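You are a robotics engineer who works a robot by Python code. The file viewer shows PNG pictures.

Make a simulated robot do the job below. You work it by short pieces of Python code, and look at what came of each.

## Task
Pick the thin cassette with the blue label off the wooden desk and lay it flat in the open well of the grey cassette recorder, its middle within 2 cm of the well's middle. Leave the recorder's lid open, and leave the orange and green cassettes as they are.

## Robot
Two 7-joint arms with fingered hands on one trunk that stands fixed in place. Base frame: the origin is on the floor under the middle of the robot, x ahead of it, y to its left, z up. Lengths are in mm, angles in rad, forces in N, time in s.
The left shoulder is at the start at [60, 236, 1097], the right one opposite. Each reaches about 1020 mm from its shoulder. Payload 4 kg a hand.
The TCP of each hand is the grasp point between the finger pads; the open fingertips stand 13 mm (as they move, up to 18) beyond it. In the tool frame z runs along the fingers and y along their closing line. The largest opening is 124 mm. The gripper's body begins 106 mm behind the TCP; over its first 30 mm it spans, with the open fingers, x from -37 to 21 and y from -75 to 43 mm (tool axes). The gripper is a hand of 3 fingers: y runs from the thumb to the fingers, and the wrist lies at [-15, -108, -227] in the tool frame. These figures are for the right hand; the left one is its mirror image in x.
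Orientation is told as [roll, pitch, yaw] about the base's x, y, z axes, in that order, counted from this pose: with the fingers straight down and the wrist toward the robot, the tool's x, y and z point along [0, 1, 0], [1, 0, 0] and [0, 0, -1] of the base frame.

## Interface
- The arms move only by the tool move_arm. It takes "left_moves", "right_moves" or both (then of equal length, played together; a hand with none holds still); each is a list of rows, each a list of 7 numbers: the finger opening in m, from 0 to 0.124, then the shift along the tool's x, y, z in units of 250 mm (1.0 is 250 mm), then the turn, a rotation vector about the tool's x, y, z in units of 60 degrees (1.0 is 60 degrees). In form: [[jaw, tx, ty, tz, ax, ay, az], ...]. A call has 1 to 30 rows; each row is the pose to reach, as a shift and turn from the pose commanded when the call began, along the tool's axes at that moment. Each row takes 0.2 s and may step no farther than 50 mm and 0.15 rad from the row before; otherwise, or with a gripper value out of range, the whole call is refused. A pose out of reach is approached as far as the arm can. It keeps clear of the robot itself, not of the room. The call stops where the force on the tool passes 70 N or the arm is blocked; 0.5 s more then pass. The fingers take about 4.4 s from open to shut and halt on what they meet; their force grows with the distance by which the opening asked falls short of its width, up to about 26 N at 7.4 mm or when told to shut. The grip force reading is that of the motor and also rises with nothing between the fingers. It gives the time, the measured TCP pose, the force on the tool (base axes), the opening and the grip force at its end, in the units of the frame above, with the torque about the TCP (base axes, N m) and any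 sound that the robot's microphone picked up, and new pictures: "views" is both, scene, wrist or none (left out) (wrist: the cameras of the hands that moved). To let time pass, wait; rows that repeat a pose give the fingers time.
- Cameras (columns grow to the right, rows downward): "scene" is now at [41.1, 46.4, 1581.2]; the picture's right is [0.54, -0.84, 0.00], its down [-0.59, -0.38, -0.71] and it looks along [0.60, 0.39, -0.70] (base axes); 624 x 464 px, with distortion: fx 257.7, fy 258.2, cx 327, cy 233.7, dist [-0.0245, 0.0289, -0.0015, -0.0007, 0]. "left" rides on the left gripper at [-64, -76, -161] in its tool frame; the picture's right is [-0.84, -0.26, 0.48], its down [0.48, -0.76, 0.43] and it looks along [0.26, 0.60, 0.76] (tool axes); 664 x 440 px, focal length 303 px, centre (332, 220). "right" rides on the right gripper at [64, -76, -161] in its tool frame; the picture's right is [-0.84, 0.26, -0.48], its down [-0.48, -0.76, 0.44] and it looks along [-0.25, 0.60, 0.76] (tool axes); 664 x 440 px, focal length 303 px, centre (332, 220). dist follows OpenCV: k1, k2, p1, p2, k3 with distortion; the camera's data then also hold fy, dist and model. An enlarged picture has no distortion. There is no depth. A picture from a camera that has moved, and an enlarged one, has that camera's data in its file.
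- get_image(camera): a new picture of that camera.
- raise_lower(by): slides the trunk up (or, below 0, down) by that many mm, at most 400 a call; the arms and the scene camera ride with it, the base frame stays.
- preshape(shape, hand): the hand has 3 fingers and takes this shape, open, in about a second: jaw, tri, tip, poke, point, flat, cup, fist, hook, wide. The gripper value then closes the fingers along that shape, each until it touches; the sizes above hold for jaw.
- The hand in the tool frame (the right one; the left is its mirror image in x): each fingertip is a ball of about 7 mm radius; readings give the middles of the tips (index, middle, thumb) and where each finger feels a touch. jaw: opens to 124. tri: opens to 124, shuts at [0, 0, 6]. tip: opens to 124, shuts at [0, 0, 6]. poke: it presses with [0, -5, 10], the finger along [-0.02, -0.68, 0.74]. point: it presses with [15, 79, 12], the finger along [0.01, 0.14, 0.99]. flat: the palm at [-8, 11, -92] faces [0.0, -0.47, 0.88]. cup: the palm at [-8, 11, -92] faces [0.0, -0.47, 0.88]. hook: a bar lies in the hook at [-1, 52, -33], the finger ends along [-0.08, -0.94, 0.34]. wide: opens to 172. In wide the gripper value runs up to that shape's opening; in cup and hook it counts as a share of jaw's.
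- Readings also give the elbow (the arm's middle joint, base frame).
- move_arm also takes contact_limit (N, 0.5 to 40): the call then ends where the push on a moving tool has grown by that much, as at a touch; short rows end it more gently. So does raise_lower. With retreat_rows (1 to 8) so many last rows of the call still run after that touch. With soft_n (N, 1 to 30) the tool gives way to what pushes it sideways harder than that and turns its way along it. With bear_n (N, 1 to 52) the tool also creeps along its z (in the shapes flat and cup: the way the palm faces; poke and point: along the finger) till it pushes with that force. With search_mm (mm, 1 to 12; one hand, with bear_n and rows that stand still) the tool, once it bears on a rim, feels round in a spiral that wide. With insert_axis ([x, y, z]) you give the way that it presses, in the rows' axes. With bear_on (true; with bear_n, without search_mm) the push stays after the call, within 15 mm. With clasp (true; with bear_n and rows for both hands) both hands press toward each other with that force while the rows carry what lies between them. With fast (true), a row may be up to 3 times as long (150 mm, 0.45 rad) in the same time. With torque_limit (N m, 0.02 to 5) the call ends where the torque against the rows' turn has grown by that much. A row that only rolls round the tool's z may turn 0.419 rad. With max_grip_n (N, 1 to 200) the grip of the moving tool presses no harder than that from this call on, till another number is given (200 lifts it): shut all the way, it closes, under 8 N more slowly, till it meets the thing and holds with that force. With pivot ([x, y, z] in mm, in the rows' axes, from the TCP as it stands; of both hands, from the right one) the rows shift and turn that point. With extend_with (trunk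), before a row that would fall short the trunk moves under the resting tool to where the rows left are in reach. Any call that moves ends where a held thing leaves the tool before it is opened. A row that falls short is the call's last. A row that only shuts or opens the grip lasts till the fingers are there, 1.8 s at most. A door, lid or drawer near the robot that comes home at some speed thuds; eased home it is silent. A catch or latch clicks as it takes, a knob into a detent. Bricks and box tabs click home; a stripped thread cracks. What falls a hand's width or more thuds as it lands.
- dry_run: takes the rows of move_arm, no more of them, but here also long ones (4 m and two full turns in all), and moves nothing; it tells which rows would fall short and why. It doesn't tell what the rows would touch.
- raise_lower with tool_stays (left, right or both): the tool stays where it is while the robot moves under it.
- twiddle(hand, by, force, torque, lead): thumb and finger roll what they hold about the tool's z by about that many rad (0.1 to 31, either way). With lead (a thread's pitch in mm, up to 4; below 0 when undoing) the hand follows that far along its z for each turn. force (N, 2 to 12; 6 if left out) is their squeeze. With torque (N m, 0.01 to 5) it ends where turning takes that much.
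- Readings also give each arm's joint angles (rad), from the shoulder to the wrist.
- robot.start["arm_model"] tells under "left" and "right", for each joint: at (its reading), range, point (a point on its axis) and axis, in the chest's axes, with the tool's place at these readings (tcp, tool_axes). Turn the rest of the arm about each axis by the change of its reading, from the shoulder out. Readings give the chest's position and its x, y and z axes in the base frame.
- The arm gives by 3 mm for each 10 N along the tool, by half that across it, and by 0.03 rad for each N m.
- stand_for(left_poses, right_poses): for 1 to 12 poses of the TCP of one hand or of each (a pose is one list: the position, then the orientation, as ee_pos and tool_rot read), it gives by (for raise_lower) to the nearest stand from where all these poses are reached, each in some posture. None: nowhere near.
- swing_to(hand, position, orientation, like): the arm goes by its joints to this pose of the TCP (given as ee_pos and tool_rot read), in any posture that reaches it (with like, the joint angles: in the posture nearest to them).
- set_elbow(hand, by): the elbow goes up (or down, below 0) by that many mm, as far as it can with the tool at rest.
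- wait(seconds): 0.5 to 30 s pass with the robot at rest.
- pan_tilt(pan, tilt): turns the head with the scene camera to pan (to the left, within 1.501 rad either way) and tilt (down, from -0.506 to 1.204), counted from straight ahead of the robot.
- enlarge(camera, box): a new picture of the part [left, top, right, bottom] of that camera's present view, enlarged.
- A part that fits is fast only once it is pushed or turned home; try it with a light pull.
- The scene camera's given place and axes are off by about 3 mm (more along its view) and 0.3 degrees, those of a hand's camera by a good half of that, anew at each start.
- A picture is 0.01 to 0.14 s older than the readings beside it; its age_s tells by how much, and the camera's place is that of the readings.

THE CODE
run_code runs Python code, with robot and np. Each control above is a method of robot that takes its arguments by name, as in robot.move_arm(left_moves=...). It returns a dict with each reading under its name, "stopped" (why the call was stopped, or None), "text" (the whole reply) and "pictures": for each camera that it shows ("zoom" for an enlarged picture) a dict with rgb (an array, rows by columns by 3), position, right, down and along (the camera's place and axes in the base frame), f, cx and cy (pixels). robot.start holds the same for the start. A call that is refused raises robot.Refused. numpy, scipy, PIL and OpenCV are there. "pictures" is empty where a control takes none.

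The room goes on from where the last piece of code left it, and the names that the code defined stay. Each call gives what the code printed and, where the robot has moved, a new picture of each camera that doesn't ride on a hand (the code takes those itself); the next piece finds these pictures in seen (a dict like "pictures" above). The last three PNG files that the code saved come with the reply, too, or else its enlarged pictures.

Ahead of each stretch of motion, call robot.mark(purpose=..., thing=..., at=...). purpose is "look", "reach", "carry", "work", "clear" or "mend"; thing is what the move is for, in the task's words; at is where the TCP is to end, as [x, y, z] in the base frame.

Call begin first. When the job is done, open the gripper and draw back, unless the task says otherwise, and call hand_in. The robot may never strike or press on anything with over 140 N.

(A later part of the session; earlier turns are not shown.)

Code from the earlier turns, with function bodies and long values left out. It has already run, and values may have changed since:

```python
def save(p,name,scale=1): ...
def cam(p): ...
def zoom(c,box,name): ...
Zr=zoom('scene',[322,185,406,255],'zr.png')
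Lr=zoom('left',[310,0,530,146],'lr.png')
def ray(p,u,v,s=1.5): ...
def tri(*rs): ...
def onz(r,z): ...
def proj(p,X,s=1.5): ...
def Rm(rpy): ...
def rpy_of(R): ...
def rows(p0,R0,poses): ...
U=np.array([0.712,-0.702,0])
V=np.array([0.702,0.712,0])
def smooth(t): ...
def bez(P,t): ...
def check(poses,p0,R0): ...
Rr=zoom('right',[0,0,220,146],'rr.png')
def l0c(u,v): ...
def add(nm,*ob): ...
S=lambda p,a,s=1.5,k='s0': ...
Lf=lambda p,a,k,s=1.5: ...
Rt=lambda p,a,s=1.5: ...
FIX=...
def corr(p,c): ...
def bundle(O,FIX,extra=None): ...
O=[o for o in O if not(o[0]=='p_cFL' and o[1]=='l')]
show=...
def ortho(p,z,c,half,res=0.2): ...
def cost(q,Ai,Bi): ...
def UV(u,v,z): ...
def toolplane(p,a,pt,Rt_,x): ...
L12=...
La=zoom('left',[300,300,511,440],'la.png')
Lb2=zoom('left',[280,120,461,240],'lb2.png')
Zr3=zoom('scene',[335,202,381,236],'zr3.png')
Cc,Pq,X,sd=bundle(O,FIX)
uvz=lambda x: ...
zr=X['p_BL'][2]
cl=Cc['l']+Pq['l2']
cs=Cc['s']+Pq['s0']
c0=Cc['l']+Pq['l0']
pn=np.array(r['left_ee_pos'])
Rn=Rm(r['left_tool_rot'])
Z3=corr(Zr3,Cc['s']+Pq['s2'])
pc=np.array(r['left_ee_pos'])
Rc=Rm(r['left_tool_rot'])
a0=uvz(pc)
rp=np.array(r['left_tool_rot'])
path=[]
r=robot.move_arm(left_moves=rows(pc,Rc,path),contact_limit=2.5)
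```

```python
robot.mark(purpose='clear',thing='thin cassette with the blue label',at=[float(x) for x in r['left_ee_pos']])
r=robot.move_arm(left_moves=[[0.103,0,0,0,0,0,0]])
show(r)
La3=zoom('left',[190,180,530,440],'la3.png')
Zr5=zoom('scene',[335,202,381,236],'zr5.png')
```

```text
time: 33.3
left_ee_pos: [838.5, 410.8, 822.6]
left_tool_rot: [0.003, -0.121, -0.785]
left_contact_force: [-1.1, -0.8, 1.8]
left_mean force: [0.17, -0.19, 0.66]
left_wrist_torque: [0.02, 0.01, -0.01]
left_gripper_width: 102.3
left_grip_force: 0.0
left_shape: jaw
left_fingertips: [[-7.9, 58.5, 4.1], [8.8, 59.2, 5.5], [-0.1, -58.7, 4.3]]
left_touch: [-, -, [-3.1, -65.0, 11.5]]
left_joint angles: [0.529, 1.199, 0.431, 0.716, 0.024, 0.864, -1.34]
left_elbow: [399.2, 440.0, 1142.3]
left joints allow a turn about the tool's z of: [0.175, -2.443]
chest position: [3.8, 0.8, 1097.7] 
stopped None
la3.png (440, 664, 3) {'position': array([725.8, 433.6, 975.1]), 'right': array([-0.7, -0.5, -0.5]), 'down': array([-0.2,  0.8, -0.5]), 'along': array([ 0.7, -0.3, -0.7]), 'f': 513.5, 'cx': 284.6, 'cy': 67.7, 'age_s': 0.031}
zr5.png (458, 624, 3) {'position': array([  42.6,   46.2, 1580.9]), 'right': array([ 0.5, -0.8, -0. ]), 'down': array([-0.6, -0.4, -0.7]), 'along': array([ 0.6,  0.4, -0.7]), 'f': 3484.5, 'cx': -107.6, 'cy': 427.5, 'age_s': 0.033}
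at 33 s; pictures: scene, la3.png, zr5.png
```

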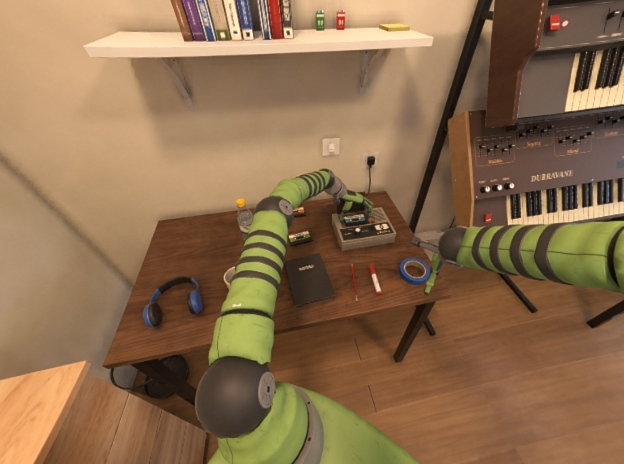

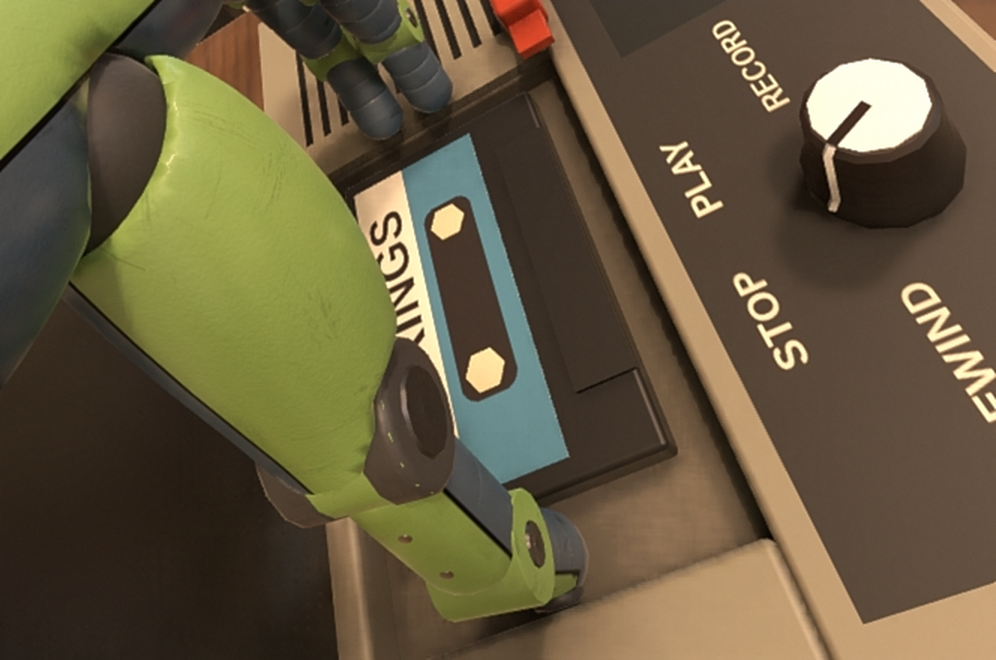

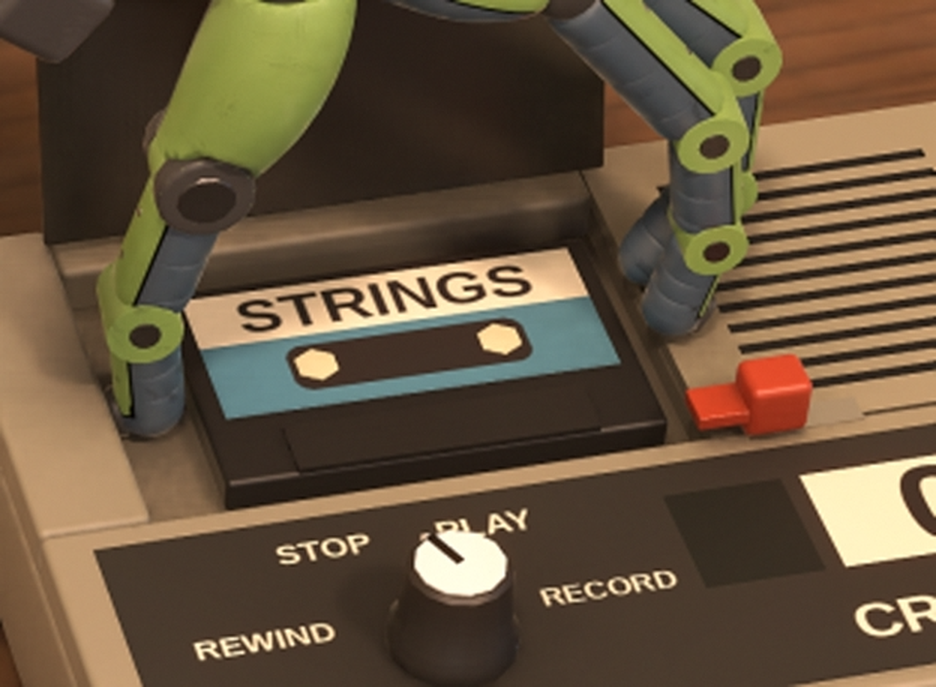

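```python
pc=np.array(r['left_ee_pos']);Rc=Rm(r['left_tool_rot']);a0=uvz(pc)
end=UV(275,815,965);N=12;path=[]
for i in range(1,N+1):
    s=smooth(i/N);p=bez([pc,pc+[0,0,55]+U*2,pc+[0,0,110]-V*10,end],s)
    path.append((103+21*float(np.clip((p[2]-850)/90,0,1)),p,Rc))
check(path,pc,Rc)
robot.mark(purpose='clear',thing='grey cassette recorder',at=[float(x) for x in end])
r=robot.move_arm(left_moves=rows(pc,Rc,path),views='wrist');show(r)
for a,b in (((317,364),(485,370)),((500,338),(447,220))): print('hub',uvz(tri(ray(corr(Zr5,Cc['s']+Pq['s2']),*a),ray(corr(La3,Cc['l']),*b))[0]))
Zr6=zoom('scene',[322,185,406,255],'zr6.png')
Z1b=zoom('scene',[220,170,420,290],'z1b.png')
save(r['pictures']['left'],'lend.png',1.5)
```

```text
max step 20.1 0 12
time: 36.1
left_ee_pos: [768.4, 387.8, 965.7]
left_tool_rot: [0.006, -0.123, -0.784]
left_contact_force: [0.4, -0.7, -0.4]
left_wrist_torque: [0.0, 0.0, -0.02]
left_gripper_width: 116.8
left_grip_force: 0.0
left_shape: jaw
left_fingertips: [[-8.0, 68.6, 4.9], [9.2, 67.4, 4.6], [0.1, -69.2, 2.1]]
left_joint angles: [0.586, 0.778, 0.464, 1.218, 0.066, 0.756, -1.239]
left_elbow: [321.9, 470.5, 1287.4]
left joints allow a turn about the tool's z of: [0.873, -3.142]
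chest position: [3.5, 0.9, 1097.7] 
stopped None
hub [289.  883.8 814.6]
hub [331.2 883.3 814.6]
zr6.png (458, 624, 3) {'position': array([  42.3,   46.3, 1580.9]), 'right': array([ 0.5, -0.8, -0. ]), 'down': array([-0.6, -0.4, -0.7]), 'along': array([ 0.6,  0.4, -0.7]), 'f': 1685.6, 'cx': 68.8, 'cy': 318.5, 'age_s': 0.034}
z1b.png (458, 624, 3) {'position': array([  42.3,   46.3, 1580.9]), 'right': array([ 0.5, -0.8, -0. ]), 'down': array([-0.6, -0.4, -0.7]), 'along': array([ 0.6,  0.4, -0.7]), 'f': 800.7, 'cx': 333.6, 'cy': 240.3, 'age_s': 0.029}
at 37 s; pictures: scene, zr6.png, z1b.png, lend.png
```

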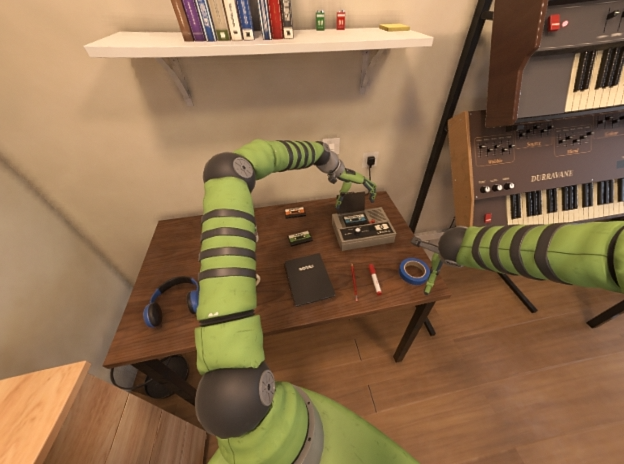

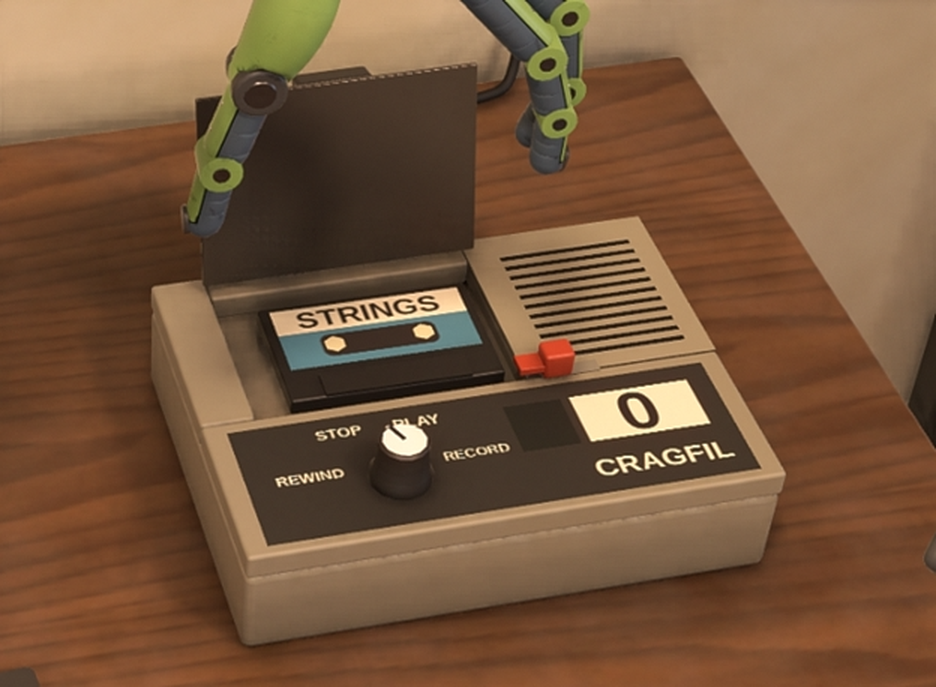

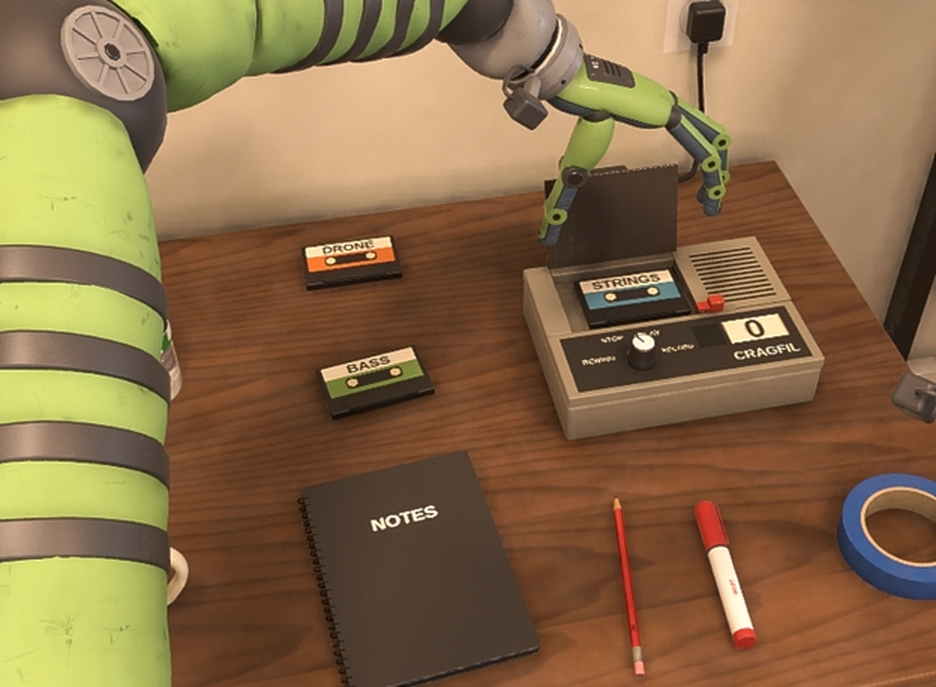

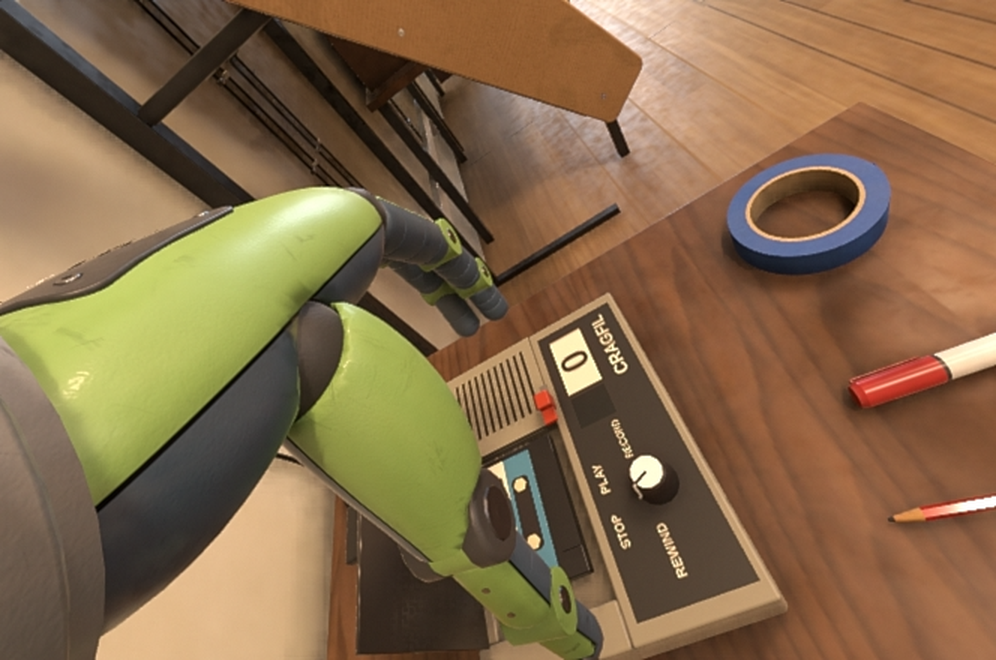

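Request:
hand_in()

```text
Handed in.
```

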